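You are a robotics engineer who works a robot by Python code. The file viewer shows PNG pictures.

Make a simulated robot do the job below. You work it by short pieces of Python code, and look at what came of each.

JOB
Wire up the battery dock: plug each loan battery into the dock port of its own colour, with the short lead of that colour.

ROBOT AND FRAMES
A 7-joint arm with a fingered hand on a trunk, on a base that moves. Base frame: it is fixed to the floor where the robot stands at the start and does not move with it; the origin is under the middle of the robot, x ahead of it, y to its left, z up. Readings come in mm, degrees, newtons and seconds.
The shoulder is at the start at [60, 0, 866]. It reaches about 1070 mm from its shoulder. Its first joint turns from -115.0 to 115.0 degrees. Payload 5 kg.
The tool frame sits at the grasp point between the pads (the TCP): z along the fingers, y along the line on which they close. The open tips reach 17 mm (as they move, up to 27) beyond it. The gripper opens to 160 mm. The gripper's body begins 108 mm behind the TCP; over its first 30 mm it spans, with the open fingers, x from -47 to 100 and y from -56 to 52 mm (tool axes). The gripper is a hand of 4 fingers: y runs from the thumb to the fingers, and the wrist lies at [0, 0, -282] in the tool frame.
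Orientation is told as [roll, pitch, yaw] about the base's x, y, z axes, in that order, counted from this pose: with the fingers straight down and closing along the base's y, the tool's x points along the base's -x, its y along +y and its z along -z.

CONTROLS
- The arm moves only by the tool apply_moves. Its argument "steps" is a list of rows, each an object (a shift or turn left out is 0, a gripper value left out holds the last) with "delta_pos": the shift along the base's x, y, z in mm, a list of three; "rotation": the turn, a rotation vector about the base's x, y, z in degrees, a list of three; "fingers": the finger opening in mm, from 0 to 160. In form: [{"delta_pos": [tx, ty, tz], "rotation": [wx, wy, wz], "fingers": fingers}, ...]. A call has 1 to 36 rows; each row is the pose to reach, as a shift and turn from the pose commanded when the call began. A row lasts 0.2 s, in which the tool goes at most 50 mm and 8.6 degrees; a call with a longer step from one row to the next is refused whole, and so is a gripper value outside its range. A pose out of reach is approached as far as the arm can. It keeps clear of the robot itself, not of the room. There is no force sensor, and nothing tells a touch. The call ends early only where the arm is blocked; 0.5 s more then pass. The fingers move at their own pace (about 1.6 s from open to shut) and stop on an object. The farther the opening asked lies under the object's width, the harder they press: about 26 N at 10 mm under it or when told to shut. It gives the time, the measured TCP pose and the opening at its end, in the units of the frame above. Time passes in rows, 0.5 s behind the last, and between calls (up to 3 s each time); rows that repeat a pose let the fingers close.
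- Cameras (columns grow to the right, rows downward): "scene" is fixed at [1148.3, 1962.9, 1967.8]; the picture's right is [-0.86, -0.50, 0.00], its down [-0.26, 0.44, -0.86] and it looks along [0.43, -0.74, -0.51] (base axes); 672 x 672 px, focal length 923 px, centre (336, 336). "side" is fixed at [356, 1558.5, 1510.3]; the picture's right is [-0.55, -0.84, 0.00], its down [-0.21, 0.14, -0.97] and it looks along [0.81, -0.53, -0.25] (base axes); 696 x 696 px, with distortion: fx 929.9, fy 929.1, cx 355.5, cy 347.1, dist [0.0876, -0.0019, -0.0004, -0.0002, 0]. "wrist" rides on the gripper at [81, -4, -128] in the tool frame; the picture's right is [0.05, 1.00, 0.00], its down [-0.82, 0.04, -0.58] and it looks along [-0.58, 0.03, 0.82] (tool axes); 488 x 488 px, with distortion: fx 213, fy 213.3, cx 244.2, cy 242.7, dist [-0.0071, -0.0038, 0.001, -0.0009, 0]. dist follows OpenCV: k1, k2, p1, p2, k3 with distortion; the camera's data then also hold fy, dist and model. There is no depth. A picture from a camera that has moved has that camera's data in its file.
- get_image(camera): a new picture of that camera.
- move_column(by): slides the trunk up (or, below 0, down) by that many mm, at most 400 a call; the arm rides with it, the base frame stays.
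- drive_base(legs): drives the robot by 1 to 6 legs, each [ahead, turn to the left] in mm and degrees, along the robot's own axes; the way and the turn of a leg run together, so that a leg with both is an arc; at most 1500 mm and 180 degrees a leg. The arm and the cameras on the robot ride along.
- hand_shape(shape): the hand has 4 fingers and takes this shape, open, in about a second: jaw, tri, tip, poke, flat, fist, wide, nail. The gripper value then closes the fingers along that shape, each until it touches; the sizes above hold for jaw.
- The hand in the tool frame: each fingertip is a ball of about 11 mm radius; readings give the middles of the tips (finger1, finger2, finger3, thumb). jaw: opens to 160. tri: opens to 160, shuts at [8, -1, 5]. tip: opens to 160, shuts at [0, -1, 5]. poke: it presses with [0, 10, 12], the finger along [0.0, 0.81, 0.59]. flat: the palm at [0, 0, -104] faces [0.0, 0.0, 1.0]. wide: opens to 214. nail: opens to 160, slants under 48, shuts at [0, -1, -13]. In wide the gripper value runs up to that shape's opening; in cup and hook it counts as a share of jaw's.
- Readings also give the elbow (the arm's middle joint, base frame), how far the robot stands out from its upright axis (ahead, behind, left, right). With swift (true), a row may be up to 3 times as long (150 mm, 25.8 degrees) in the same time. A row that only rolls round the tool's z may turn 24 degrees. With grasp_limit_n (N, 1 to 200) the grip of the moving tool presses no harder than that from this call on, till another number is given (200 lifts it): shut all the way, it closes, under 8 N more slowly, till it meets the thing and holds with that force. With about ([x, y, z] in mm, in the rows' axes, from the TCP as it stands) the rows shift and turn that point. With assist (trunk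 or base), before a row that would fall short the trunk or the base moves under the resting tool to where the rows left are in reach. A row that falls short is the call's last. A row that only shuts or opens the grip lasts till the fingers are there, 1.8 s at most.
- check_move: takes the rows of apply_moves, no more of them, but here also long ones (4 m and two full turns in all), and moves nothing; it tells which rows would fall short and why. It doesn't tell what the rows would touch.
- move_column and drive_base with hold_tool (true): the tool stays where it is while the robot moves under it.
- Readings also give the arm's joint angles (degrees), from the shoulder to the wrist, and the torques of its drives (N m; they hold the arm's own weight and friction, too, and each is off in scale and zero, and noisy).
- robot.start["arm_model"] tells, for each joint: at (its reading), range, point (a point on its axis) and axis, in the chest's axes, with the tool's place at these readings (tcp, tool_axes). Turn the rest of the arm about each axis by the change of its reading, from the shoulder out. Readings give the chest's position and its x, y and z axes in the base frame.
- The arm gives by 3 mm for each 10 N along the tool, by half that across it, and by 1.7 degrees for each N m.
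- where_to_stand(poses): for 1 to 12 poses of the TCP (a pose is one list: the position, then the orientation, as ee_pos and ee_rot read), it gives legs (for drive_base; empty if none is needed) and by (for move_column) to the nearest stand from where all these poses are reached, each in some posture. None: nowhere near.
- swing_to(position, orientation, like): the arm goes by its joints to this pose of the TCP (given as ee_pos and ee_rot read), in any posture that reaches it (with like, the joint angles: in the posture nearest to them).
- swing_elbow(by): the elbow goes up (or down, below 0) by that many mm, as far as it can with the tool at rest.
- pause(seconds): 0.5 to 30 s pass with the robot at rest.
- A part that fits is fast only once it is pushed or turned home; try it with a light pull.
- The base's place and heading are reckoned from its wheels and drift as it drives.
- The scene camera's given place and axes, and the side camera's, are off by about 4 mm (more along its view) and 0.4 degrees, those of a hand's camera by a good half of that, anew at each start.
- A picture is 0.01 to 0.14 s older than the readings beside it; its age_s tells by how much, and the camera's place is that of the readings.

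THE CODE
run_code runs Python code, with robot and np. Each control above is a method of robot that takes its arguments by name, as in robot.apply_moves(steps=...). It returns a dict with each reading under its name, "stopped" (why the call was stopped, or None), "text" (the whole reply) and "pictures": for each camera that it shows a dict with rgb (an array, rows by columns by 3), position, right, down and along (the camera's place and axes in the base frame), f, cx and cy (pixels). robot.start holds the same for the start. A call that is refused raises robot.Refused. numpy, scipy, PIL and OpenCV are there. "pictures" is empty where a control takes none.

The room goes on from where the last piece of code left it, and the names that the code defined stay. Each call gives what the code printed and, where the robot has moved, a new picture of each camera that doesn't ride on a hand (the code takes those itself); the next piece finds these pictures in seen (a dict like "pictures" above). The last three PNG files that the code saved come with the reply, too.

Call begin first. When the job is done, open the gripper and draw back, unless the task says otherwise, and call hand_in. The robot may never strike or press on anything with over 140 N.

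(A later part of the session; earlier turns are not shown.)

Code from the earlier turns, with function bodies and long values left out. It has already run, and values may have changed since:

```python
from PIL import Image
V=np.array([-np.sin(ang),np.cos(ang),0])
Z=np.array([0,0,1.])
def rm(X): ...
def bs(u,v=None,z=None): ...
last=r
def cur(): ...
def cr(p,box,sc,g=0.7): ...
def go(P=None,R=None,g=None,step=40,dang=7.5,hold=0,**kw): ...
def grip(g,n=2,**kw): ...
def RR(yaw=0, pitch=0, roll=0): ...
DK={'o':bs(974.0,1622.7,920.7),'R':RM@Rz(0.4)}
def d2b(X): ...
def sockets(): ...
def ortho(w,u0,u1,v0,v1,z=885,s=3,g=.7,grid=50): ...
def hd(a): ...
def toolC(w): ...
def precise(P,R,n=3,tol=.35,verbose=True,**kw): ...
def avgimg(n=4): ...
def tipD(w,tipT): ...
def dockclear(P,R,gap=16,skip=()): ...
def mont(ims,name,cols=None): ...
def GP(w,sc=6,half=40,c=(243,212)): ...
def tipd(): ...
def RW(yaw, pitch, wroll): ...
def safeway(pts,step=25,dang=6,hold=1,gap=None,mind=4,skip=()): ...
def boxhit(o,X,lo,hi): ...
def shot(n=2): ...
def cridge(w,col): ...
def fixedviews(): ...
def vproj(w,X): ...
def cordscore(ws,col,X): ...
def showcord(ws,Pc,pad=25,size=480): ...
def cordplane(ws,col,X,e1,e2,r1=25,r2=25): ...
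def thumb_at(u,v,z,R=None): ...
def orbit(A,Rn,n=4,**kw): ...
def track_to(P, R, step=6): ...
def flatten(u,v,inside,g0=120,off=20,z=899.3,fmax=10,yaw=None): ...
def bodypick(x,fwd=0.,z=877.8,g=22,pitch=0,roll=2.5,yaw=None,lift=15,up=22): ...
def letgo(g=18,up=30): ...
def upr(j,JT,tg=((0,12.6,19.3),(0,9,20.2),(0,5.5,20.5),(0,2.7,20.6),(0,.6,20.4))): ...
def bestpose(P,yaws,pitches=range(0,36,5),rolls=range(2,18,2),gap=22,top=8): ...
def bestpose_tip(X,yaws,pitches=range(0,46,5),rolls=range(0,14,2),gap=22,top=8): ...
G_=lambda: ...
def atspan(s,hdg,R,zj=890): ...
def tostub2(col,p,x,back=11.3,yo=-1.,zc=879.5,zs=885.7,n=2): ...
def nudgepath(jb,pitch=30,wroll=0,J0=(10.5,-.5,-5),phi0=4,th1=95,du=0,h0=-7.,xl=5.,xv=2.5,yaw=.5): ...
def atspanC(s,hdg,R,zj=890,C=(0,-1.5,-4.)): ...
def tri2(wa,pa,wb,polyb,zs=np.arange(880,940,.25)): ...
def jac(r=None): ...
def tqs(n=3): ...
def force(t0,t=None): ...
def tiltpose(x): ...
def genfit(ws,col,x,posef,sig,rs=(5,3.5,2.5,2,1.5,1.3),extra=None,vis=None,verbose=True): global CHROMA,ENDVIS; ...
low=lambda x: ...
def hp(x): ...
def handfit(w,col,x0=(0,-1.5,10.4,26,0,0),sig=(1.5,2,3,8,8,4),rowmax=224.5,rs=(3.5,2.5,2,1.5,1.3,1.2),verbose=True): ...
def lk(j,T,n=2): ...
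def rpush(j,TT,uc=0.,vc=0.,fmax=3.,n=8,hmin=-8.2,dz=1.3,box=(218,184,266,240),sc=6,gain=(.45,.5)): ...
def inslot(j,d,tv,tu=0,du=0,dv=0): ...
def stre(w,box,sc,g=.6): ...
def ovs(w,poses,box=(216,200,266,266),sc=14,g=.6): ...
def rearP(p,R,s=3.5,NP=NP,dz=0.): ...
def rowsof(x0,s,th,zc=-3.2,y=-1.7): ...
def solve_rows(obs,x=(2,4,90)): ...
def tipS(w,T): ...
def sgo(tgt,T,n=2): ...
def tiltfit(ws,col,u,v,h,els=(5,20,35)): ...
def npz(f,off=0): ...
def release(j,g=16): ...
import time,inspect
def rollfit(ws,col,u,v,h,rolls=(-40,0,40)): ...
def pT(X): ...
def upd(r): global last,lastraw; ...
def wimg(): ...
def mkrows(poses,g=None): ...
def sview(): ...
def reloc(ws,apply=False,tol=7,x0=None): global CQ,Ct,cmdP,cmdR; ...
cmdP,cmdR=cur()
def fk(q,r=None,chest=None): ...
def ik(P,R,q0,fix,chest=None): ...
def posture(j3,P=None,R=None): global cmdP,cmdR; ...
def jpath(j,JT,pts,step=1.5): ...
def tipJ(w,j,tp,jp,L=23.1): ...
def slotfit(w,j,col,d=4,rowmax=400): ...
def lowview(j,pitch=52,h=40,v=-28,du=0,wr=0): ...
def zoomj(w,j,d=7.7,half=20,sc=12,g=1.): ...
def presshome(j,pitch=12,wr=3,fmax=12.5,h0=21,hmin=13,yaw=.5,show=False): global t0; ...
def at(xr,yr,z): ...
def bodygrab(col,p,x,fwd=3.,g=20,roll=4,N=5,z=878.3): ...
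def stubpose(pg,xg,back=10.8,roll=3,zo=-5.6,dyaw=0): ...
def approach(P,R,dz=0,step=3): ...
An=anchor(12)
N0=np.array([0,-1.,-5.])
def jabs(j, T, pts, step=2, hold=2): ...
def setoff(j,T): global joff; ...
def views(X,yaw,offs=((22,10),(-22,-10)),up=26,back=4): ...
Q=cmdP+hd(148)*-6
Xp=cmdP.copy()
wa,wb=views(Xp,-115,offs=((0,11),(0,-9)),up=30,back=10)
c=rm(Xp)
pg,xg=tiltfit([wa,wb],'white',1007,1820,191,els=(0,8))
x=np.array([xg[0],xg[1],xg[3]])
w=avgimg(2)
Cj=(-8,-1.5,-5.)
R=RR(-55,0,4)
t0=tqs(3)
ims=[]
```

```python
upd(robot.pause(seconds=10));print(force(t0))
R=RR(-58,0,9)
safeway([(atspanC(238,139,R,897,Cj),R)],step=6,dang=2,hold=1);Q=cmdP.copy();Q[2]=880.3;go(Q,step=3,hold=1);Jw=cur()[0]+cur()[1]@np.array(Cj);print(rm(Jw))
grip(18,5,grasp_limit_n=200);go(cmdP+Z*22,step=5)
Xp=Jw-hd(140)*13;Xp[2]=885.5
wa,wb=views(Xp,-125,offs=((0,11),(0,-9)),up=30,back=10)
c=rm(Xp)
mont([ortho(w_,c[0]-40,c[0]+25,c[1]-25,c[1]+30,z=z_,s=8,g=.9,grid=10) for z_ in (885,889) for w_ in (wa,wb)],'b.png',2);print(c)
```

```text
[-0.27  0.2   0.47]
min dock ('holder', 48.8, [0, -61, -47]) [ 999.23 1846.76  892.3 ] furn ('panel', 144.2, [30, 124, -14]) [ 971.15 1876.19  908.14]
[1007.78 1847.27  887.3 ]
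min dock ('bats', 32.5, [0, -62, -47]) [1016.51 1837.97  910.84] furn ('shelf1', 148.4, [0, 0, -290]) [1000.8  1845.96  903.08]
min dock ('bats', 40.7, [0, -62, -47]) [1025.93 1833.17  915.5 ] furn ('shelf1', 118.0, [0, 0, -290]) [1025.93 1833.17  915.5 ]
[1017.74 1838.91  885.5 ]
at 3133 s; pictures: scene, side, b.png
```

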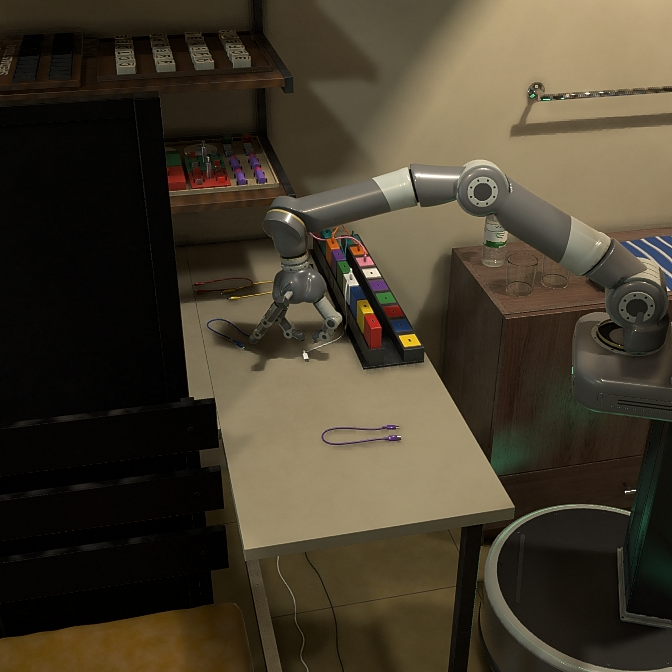

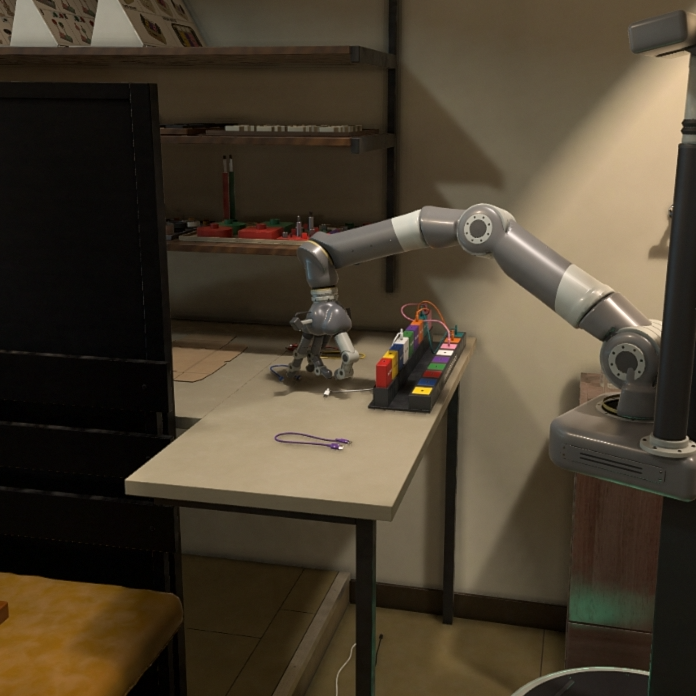

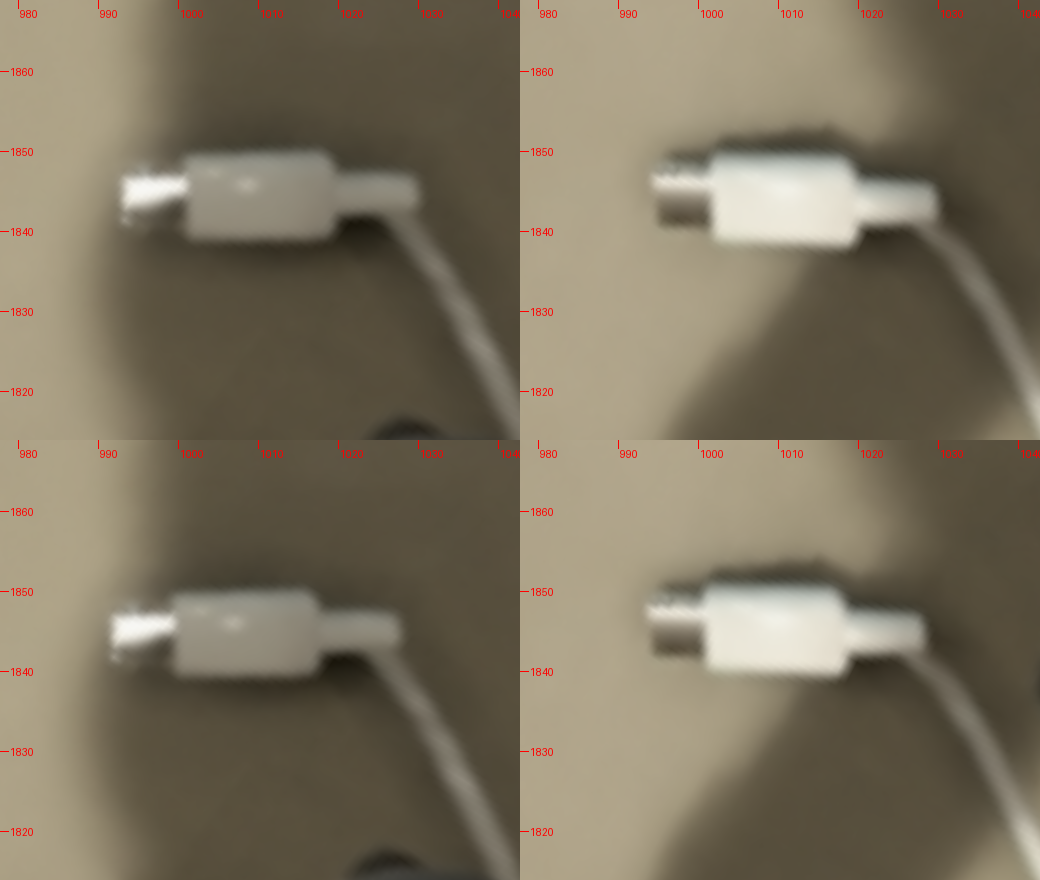

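```python
pg,xg=tiltfit([wa,wb],'white',1010,1844.5,179,els=(8,));Jw=pg[0]-15.4*pg[1][:,0];print(rm(Jw))
def cordat(Xp,yaw,pitch=0,roll=3,g=14,zo=-5.6,zmin=877.9):
    R=RR(yaw,pitch,roll);P=Xp-R@np.array([0,-1.1,zo]);off=cmdP-cur()[0]
    safeway([(P+off+Z*15,R)],step=6,dang=3,hold=1);grip(g,3)
    safeway([(P+off+Z*4,R)],step=3,hold=1);e=P+Z*4-toolC(avgimg(2))[0];Q=cmdP+e*.9-Z*4
    if P[2]<879.8:Q[2]=zmin
    go(Q,step=3,hold=2);w=avgimg(3);Pm,Rm=toolC(w);print(rm(Pm),'pinch pt',Rm.T@(Xp-Pm),'J',Rm.T@(Jw-Pm));return w
w=cordat(bs(1030,1838.3,885),-120);mont([GP(w,9,36)],'b.png')
```

```text
fit [1009.88 1844.42  886.26  184.87   22.     -6.17] 125.6
[1016.99 1845.02  889.14]
min dock ('holder', 46.0, [0, -62, -47]) [1029.74 1840.24  896.32] furn ('shelf1', 124.3, [0, 0, -290]) [1026.69 1834.59  911.66]
min dock ('holder', 44.4, [0, -61, -47]) [1029.74 1840.24  885.32] furn ('shelf1', 146.8, [0, 0, -235]) [1029.74 1840.24  893.57]
[1031.43 1837.75  878.65] pinch pt [ 1.48  0.06 -6.36] J [ 16.08  -0.43 -10.61]
at 3138 s; pictures: scene, side, b.png
```

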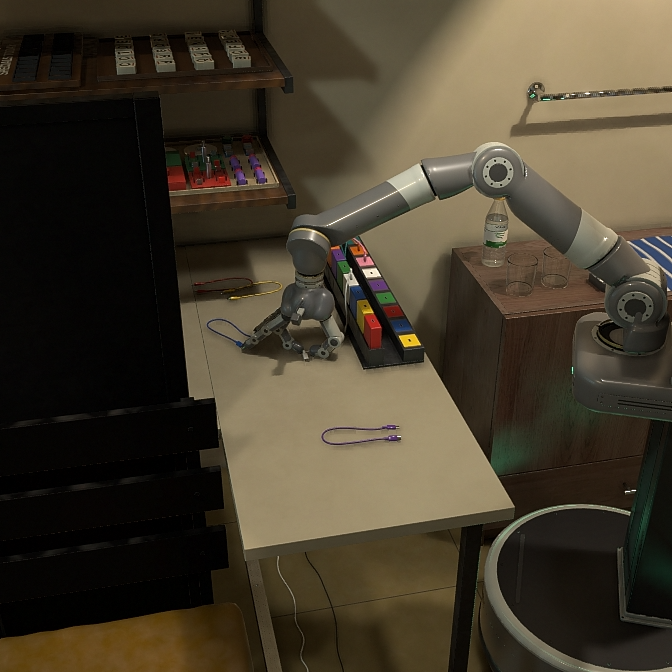

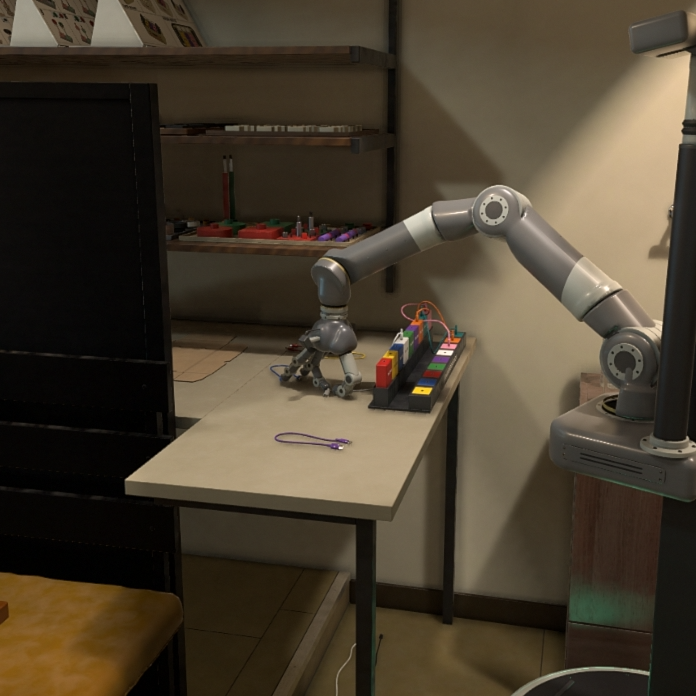

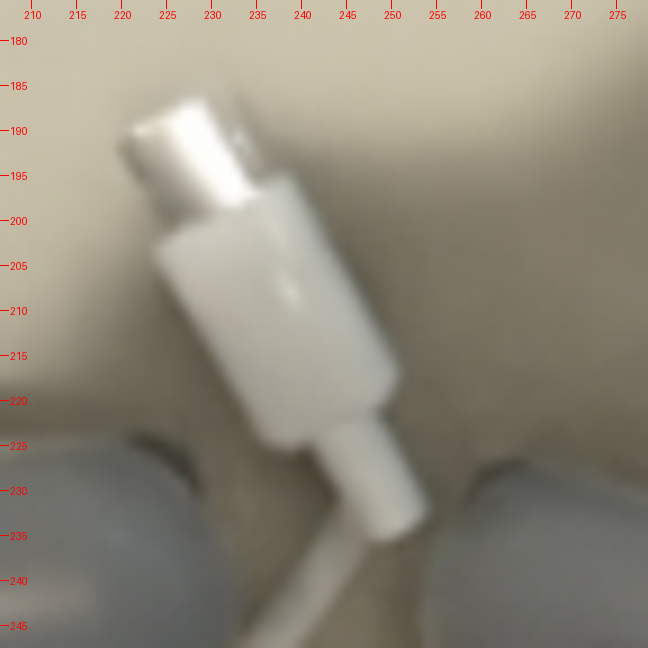

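```python
go(cmdP+cmdR[:,0]*3.4+cmdR[:,1]*1.+Z*1.6,step=2,hold=2);w=avgimg(2);Pm,Rm=toolC(w);print(rm(Pm),Rm.T@(Jw-Pm));ims=[GP(w,6,36)]
grip(0,4,grasp_limit_n=5);ims.append(GP(wimg(),6,36));print('shut',tipd(),rm(cur()[0]))
go(cmdP+Z*30,step=5,hold=3);ims.append(GP(avgimg(2),6,36));print(tipd())
mont(ims,'b.png')
```

```text
[1027.35 1842.31  879.93] [10.28 -2.39 -9.39]
shut 21.6 [1028.08 1842.25  878.85]
20.4
at 3143 s; pictures: scene, side, b.png
```

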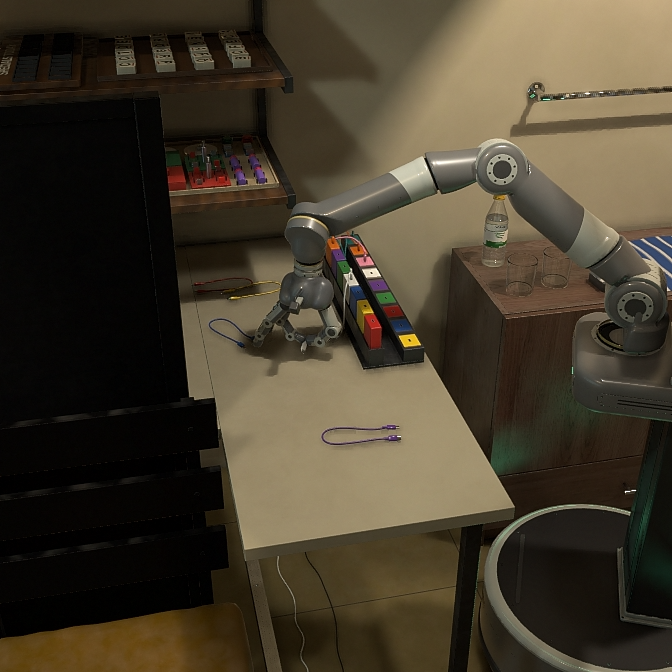

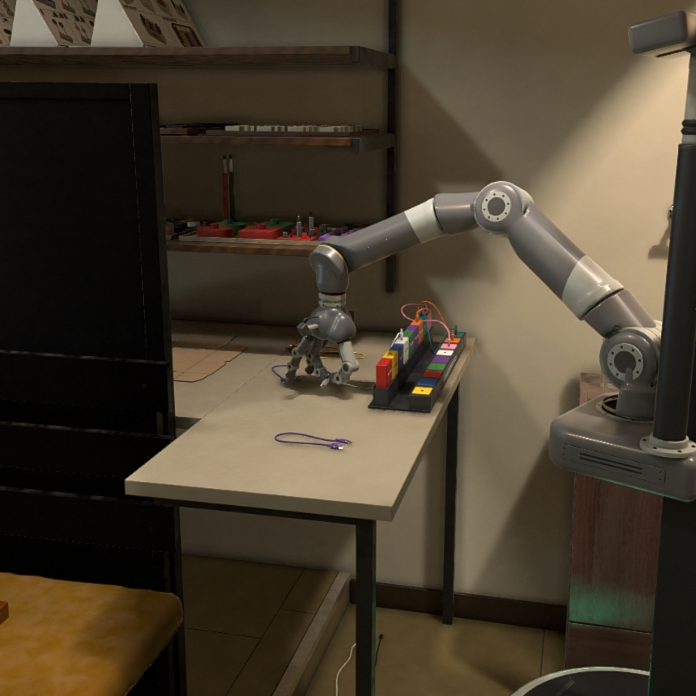

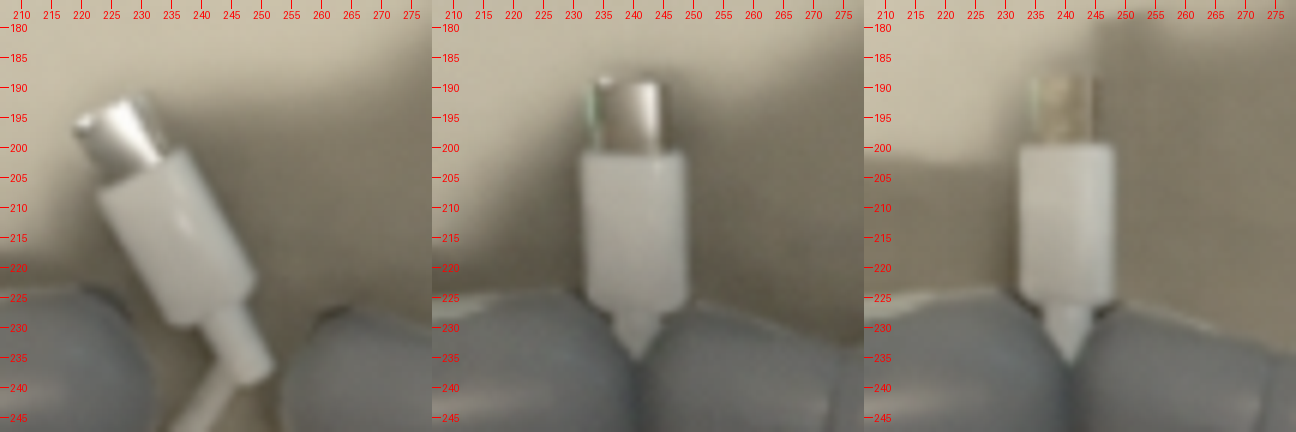

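```python
Rn,npose,th0,th1=nudgepath(9,30,0,J0=(10.5,-.5,-5));P0=npose(th0,0,4)
ims=[]
for pts in ([(bs(1030,1825,1000),cmdR),(bs(1025,1790,1045),RR(-85,0,3))],[(bs(1015,1775,1050),RR(-45,12,2))],[(bs(990,1770,1040),Rn),(P0+Z*25+V*8,Rn)]):
    safeway(pts,step=14,dang=6,hold=2);ims.append(GP(wimg(),6,34));print(tipd(),np.linalg.norm(cur()[0]-An),last['joint angles'])
w=avgimg(2);mont(ims+[cr(w,(0,0,488,488),1)],'b.png');print(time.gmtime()[3:5])
```

```text
min dock ('bats', 44.8, [0, -61, -47]) [1028.47 1835.62  948.32] furn ('shelf1', 137.7, [-52, 0, -137]) [1025.83 1795.83 1037.5 ]
20.4 173.03393551619246 [10.5, 31.9, 26.2, 74.0, -39.5, 88.3, -40.5]
min dock ('bats', 69.1, [0, -33, -13]) [1023.57 1787.86 1045.71] furn ('shelf1', 143.0, [-52, 0, -137]) [1023.57 1787.86 1045.71]
20.4 176.77733495249345 [17.4, 23.9, 35.3, 88.3, -41.8, 73.0, -67.6]
min dock ('bats', 40.6, [0, -33, -13]) [ 971.62 1761.47 1012.53] furn ('shelf1', 179.8, [-20, -26, -125]) [1012.22 1774.44 1048.89]
20.4 204.97000697485288 [42.3, 15.4, 54.6, 114.2, -16.1, 32.0, -109.4]
(8, 9)
at 3152 s; pictures: scene, side, b.png
```

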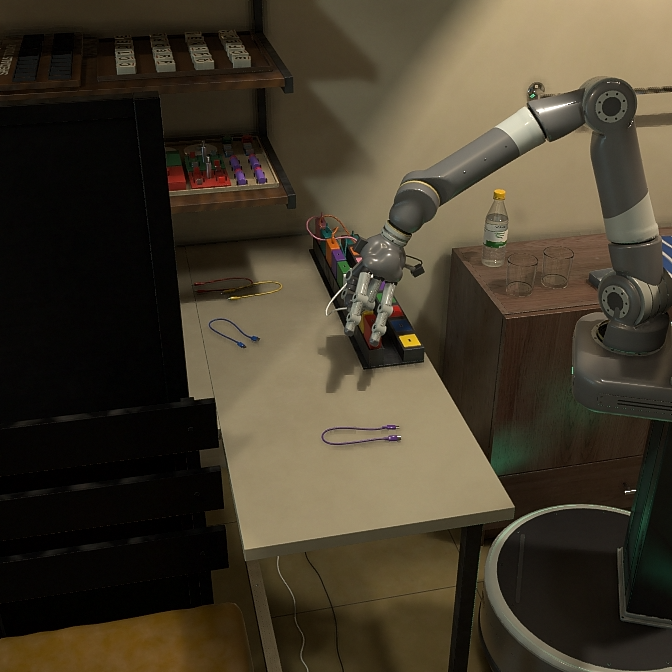

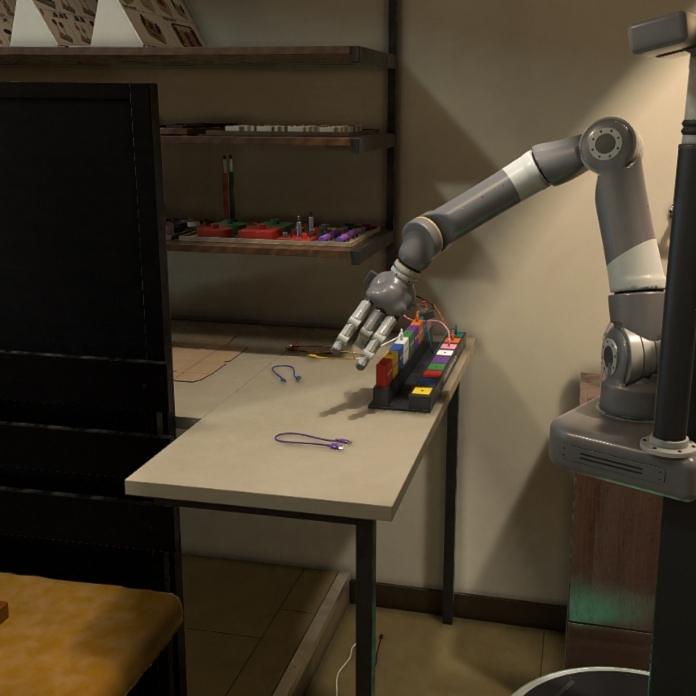

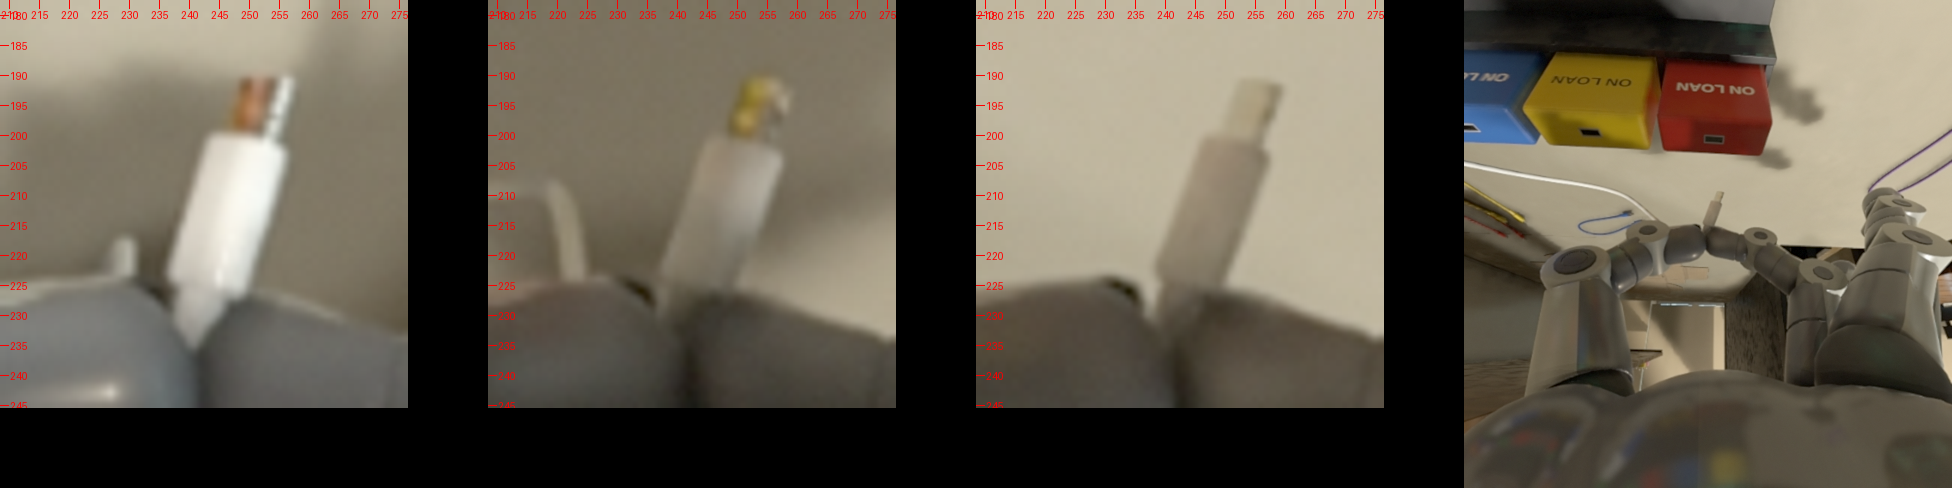

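```python
grip(0,4,grasp_limit_n=14);ims=[GP(avgimg(2),6,26,(245,209))];print(tipd())
P1=npose(th0+(th1-th0)*.3,.3,7)-DK['R'][:,0]*-5
go(P1+Z*10,Rn,step=6);go(P1,Rn,step=4,hold=1);w=precise(P1,Rn,n=2,tol=.6);noff=cmdP-P1
for f,o in ((.3,0),(.45,0),(.6,0),(.75,0),(.9,0),(1,-1),(1,-4)):
    go(npz(f,o)+DK['R'][:,0]*5,step=2,hold=1);w=shot(1);print(f,o,tipd(),tipD(w,np.array([10.5,-.5,-5]))-sockets()[9]);ims.append(GP(w,6,26,(245,209)))
mont(ims,'b.png',4)
```

```text
20.4
 prec (1, 4) [-1.59  1.07  2.15] [-0.26 -0.24  0.14]
 prec (0, 3) [-0.19  1.45 -2.09] [-0.13  0.3   0.11]
0.3 0 19.4 [ 3.82 26.79 13.37]
0.45 0 20.200000000000003 [ 4.37 22.95 15.61]
0.6 0 20.200000000000003 [ 3.44 20.58 18.26]
0.75 0 20.200000000000003 [ 4.22 16.24 20.21]
0.9 0 20.200000000000003 [ 4.75 12.01 20.96]
1 -1 20.200000000000003 [ 3.76  8.26 21.37]
1 -4 19.6 [ 3.93  5.16 21.15]
at 3163 s; pictures: scene, side, b.png
```

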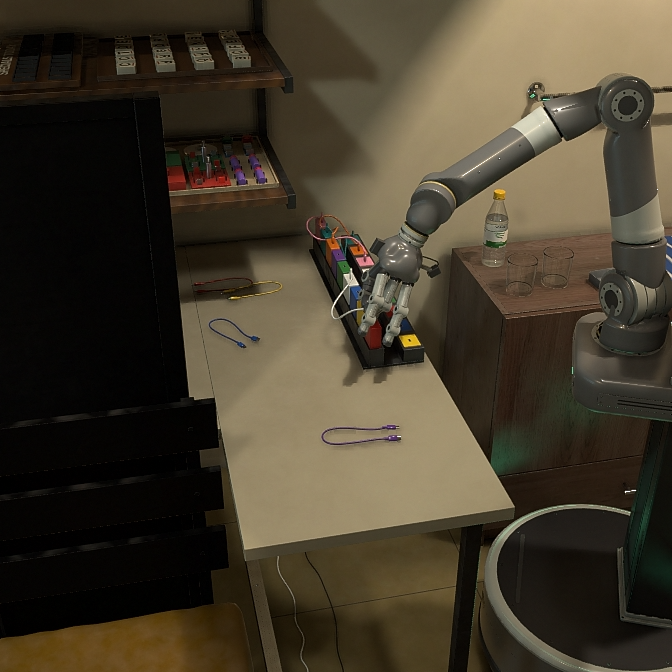

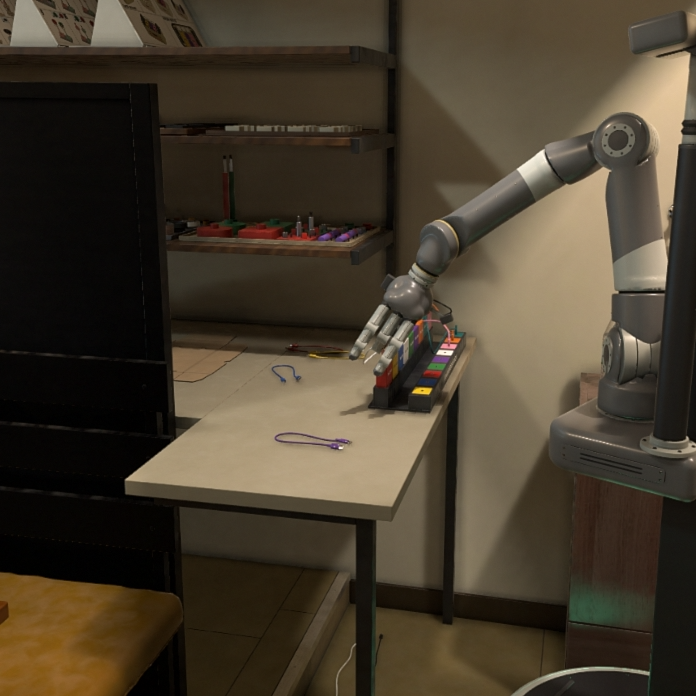

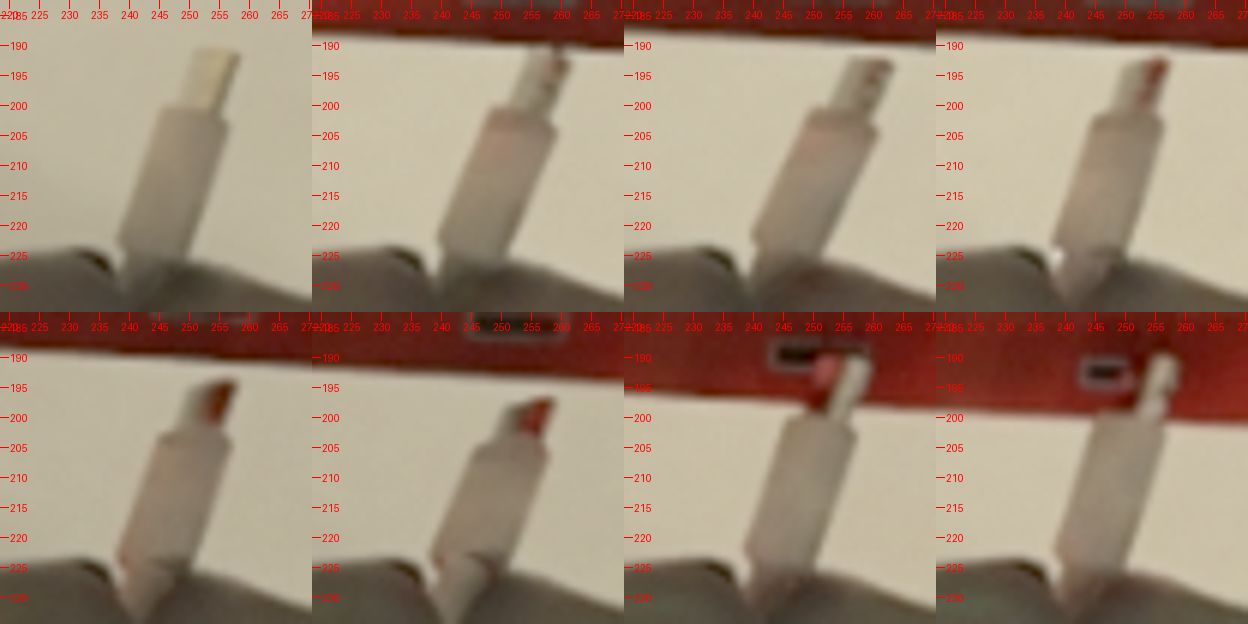

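```python
R2=RW(.5,15,0)
go(cmdP+Z*8+V*15,step=5);go(d2b(sockets()[9]+[4,48,26])-R2@N0,R2,step=6,dang=4,hold=2);setoff(9,N0)
ims=[]
for pts in ([(4,46,12)],[(4,36,14)],[(4,27,17.5)],[(4,19,19.5)],[(4,13,19.5)],[(4,8,18.5)],[(4,4,17)],[(4,0,15.5)]):
    w,t_=jabs(9,N0,pts,2);print(t_,tipd());ims.append(GP(w,7,26,(245,214)))
    if np.linalg.norm(t_-pts[-1])>3.5:break
mont(ims,'b.png',4)
```

```text
joff [-2.38  0.87  1.15] [ 6.36 47.07 24.84]
[ 2.49 45.86 11.04] 19.1
[ 2.15 35.28 12.34] 21.6
[ 1.78 27.57 16.92] 21.6
[ 2.86 19.25 19.41] 19.9
[ 2.02 13.85 20.88] 19.2
[ 1.98  6.77 19.76] 19.7
[ 1.8   3.29 17.28] 19.7
[ 2.08  0.22 14.71] 19.7
at 3179 s; pictures: scene, side, b.png
```

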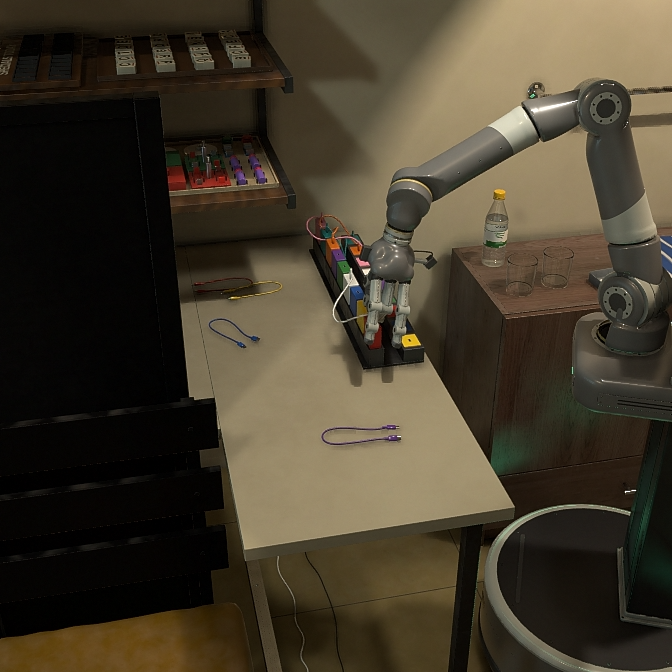

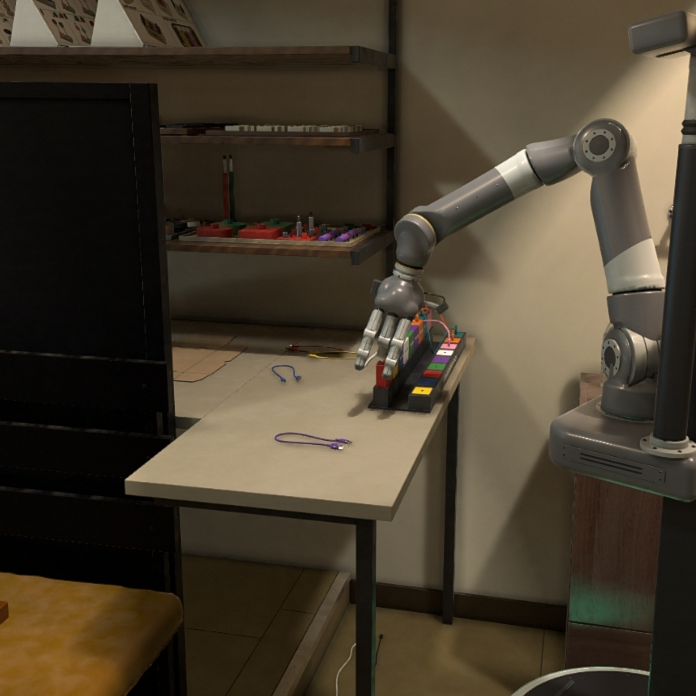

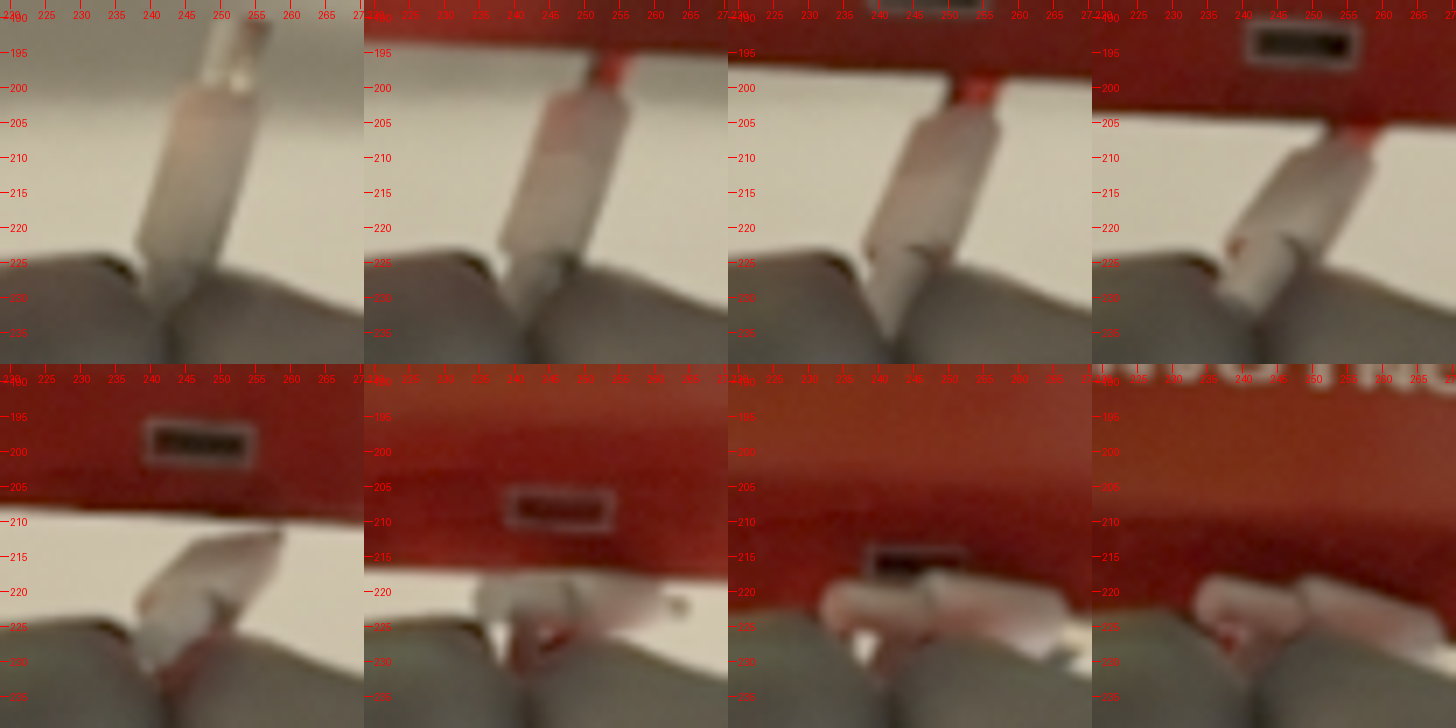

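```python
grip(0,2,grasp_limit_n=5);ims=[]
for pts in ([(4,8,22)],[(4,10,34)],[(4,10,48)]):
    w,t_=jabs(9,N0,pts,2,4);print(t_,tipd());ims.append(GP(w,7,28,(243,212)))
go(cmdP,RW(.5,26,0),dang=2.5,hold=5);ims.append(GP(avgimg(2),7,28,(243,212)))
mont(ims,'b.png',4)
```

```text
[ 1.98  7.57 22.57] 19.7
[ 1.65 10.37 33.29] 19.7
[ 1.73  9.67 47.31] 19.7
at 3190 s; pictures: scene, side, b.png
```

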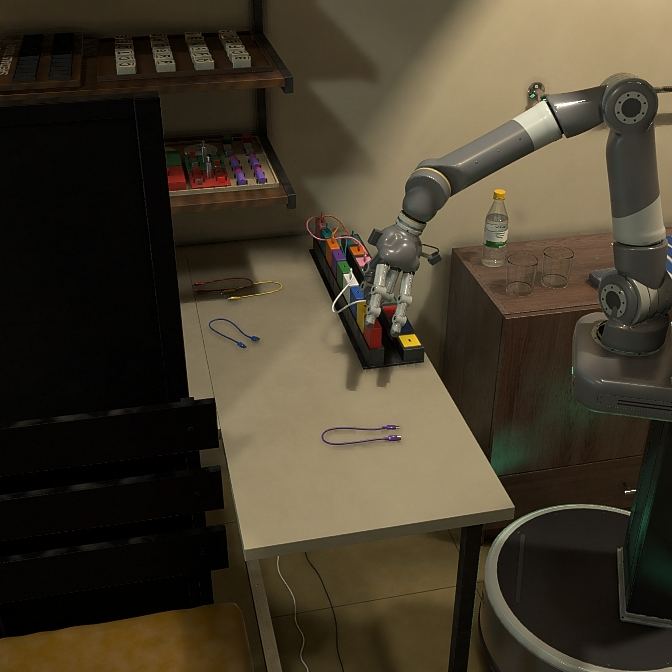

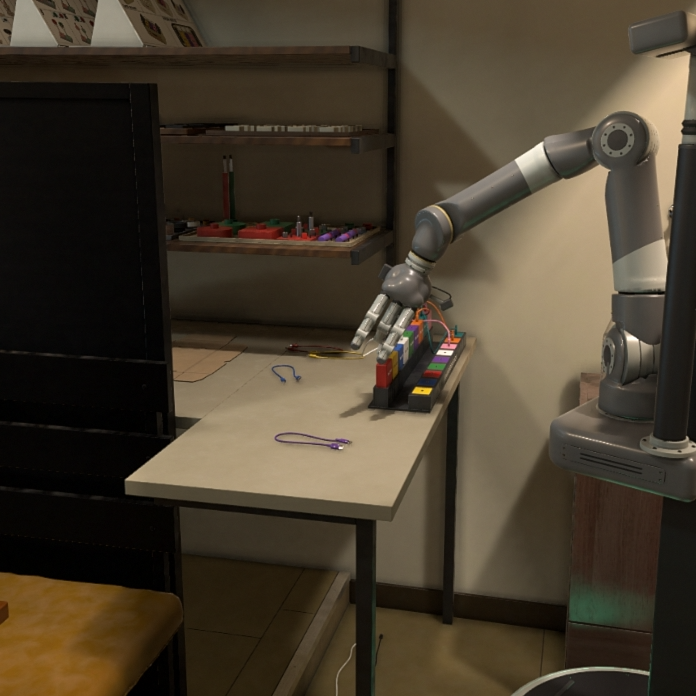

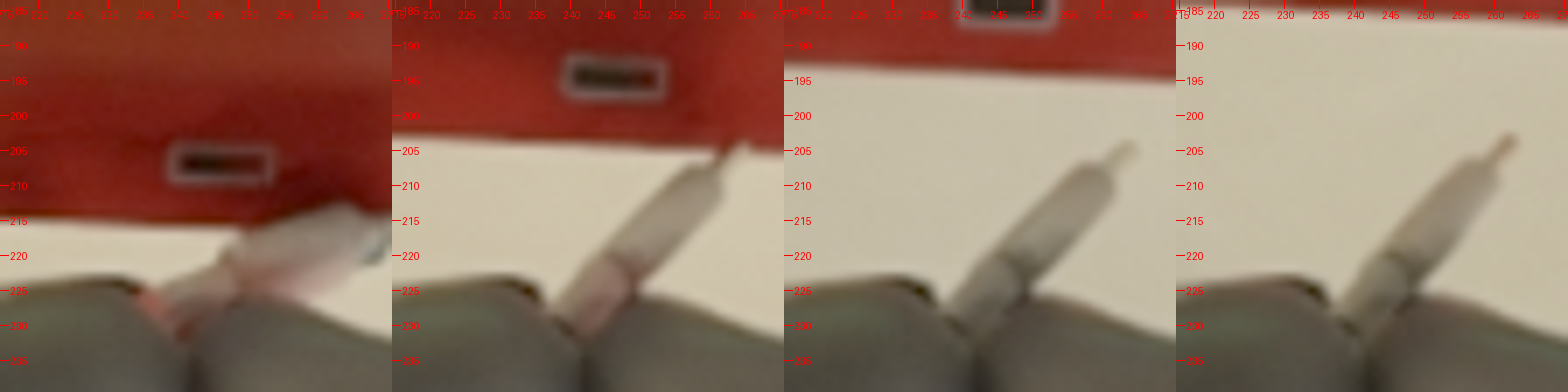

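```python
go(cmdP+Z*25,step=8);ims=[]
for pt,wr in ((0,0),(-20,0),(-20,-15),(0,-20),(0,15),(20,0)):
    safeway([(cmdP,RW(.5,pt,wr))],dang=5,hold=5);ims.append(GP(avgimg(2),6,28,(246,214)));print(tipd(),last['joint angles'][6])
mont(ims,'b.png',6)
```

```text
min dock ('bats', 66.6, [0, -19, -2]) [ 973.06 1717.62 1050.01] furn ('shelf1', 209.2, [0, -61, -47]) [ 973.06 1717.62 1050.01]
19.7 -116.9
min dock ('bats', 66.6, [0, -19, -2]) [ 973.06 1717.62 1050.01] furn ('shelf1', 198.0, [0, 0, -262]) [ 973.06 1717.62 1050.01]
19.7 -133.1
min dock ('bats', 59.1, [-30, 100, 4]) [ 973.06 1717.62 1050.01] furn ('shelf1', 205.7, [0, -61, -47]) [ 973.06 1717.62 1050.01]
19.7 -123.6
min dock ('bats', 56.5, [30, 100, 4]) [ 973.06 1717.62 1050.01] furn ('shelf1', 214.9, [0, -61, -47]) [ 973.06 1717.62 1050.01]
19.7 -101.8
min dock ('bats', 60.0, [0, -33, -13]) [ 973.06 1717.62 1050.01] furn ('shelf1', 151.2, [0, 0, -290]) [ 973.06 1717.62 1050.01]
19.7 -126.1
min dock ('bats', 61.8, [0, -33, -13]) [ 973.06 1717.62 1050.01] furn ('shelf1', 174.1, [0, 0, -290]) [ 973.06 1717.62 1050.01]
19.7 -116.7
at 3211 s; pictures: scene, side, b.png
```

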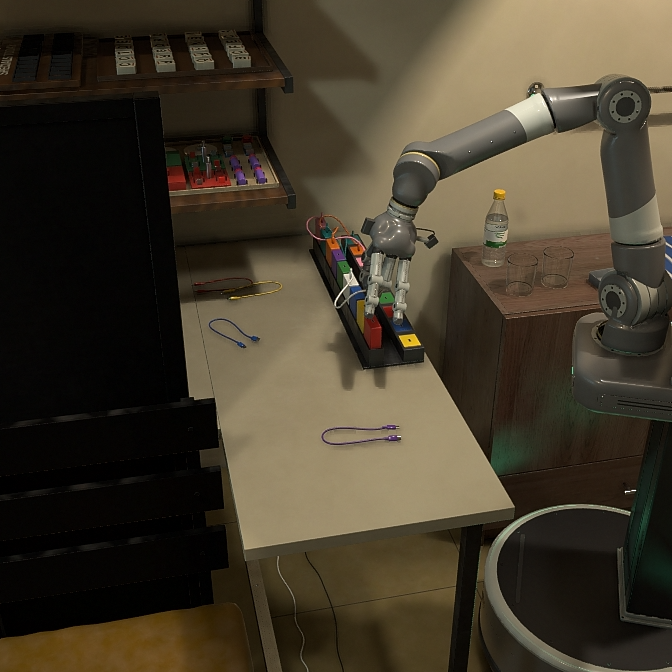

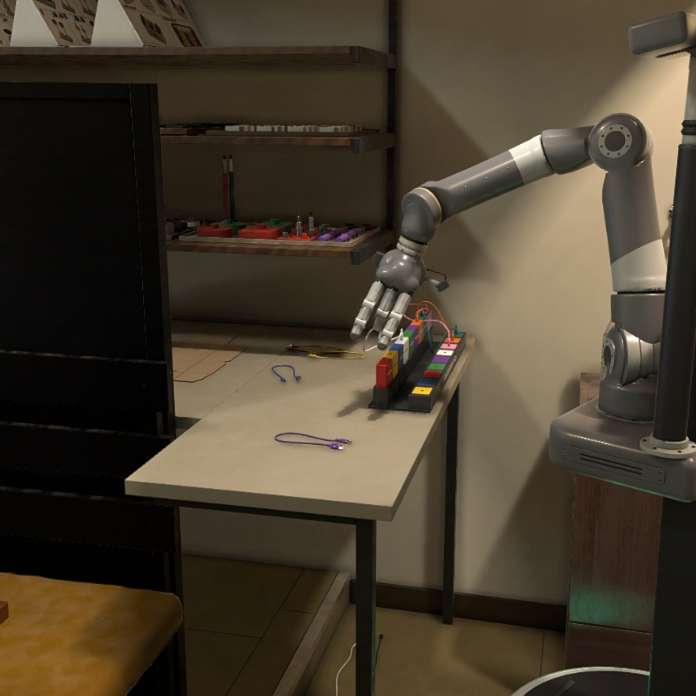

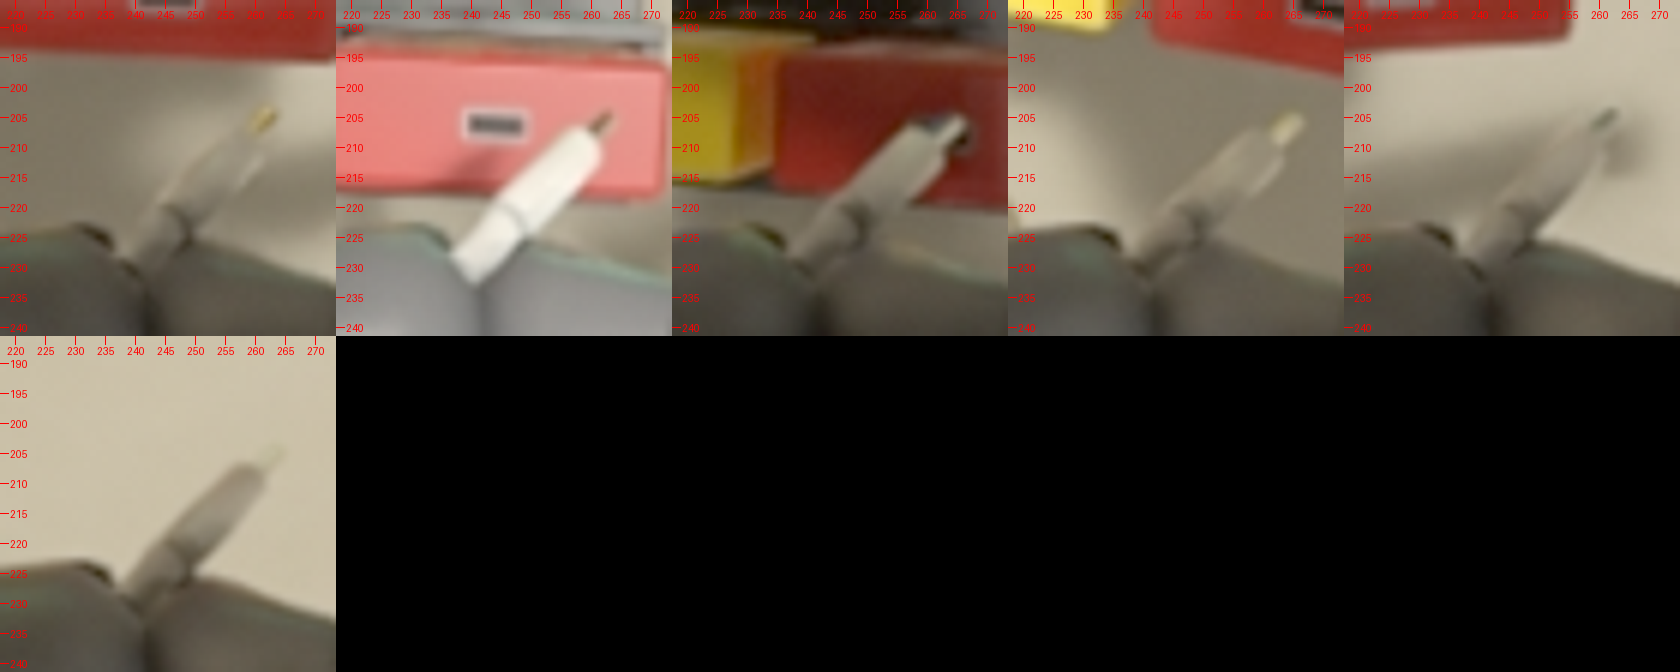

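```python
ims=[];R2=RW(.5,20,0)
for q in ((1060,1665,1070),(1150,1635,1080),(1230,1625,1070),(1285,1620,1040)):
    safeway([(bs(*q),R2)],step=12,hold=4);w=avgimg(2);ims.append(GP(w,6,28,(246,214)));print(tipd(),last['joint angles'])
mont(ims,'b.png',6);Image.fromarray(cr(w,(0,0,488,488),2)).save('a.png')
```

```text
min dock ('bats', 64.3, [30, 100, 4]) [1011.7  1694.23 1058.9 ] furn ('shelf1', 188.9, [0, -61, -47]) [1060. 1665. 1070.]
19.7 [63.1, 7.7, 60.6, 108.7, -11.6, 58.3, -137.2]
min dock ('bats', 85.9, [-30, 100, 4]) [1071.25 1661.25 1071.25] furn ('shelf1', 182.5, [-20, -26, -125]) [1127.5 1642.5 1077.5]
19.7 [67.0, 13.3, 56.2, 102.4, -15.5, 63.5, -146.7]
min dock ('plug12', 87.7, [-30, 100, 4]) [1230. 1625. 1070.] furn ('shelf1', 175.3, [-52, 0, -137]) [1207.14 1627.86 1072.86]
19.7 [65.4, 22.4, 51.5, 93.7, -22.5, 66.9, -150.5]
min dock ('plug12', 62.0, [-30, 100, 4]) [1285. 1620. 1040.] furn ('shelf1', 177.8, [-52, 0, -137]) [1239.17 1624.17 1065.  ]
19.7 [63.5, 29.7, 48.0, 88.2, -26.4, 66.9, -152.5]
at 3226 s; pictures: scene, side, b.png, a.png
```

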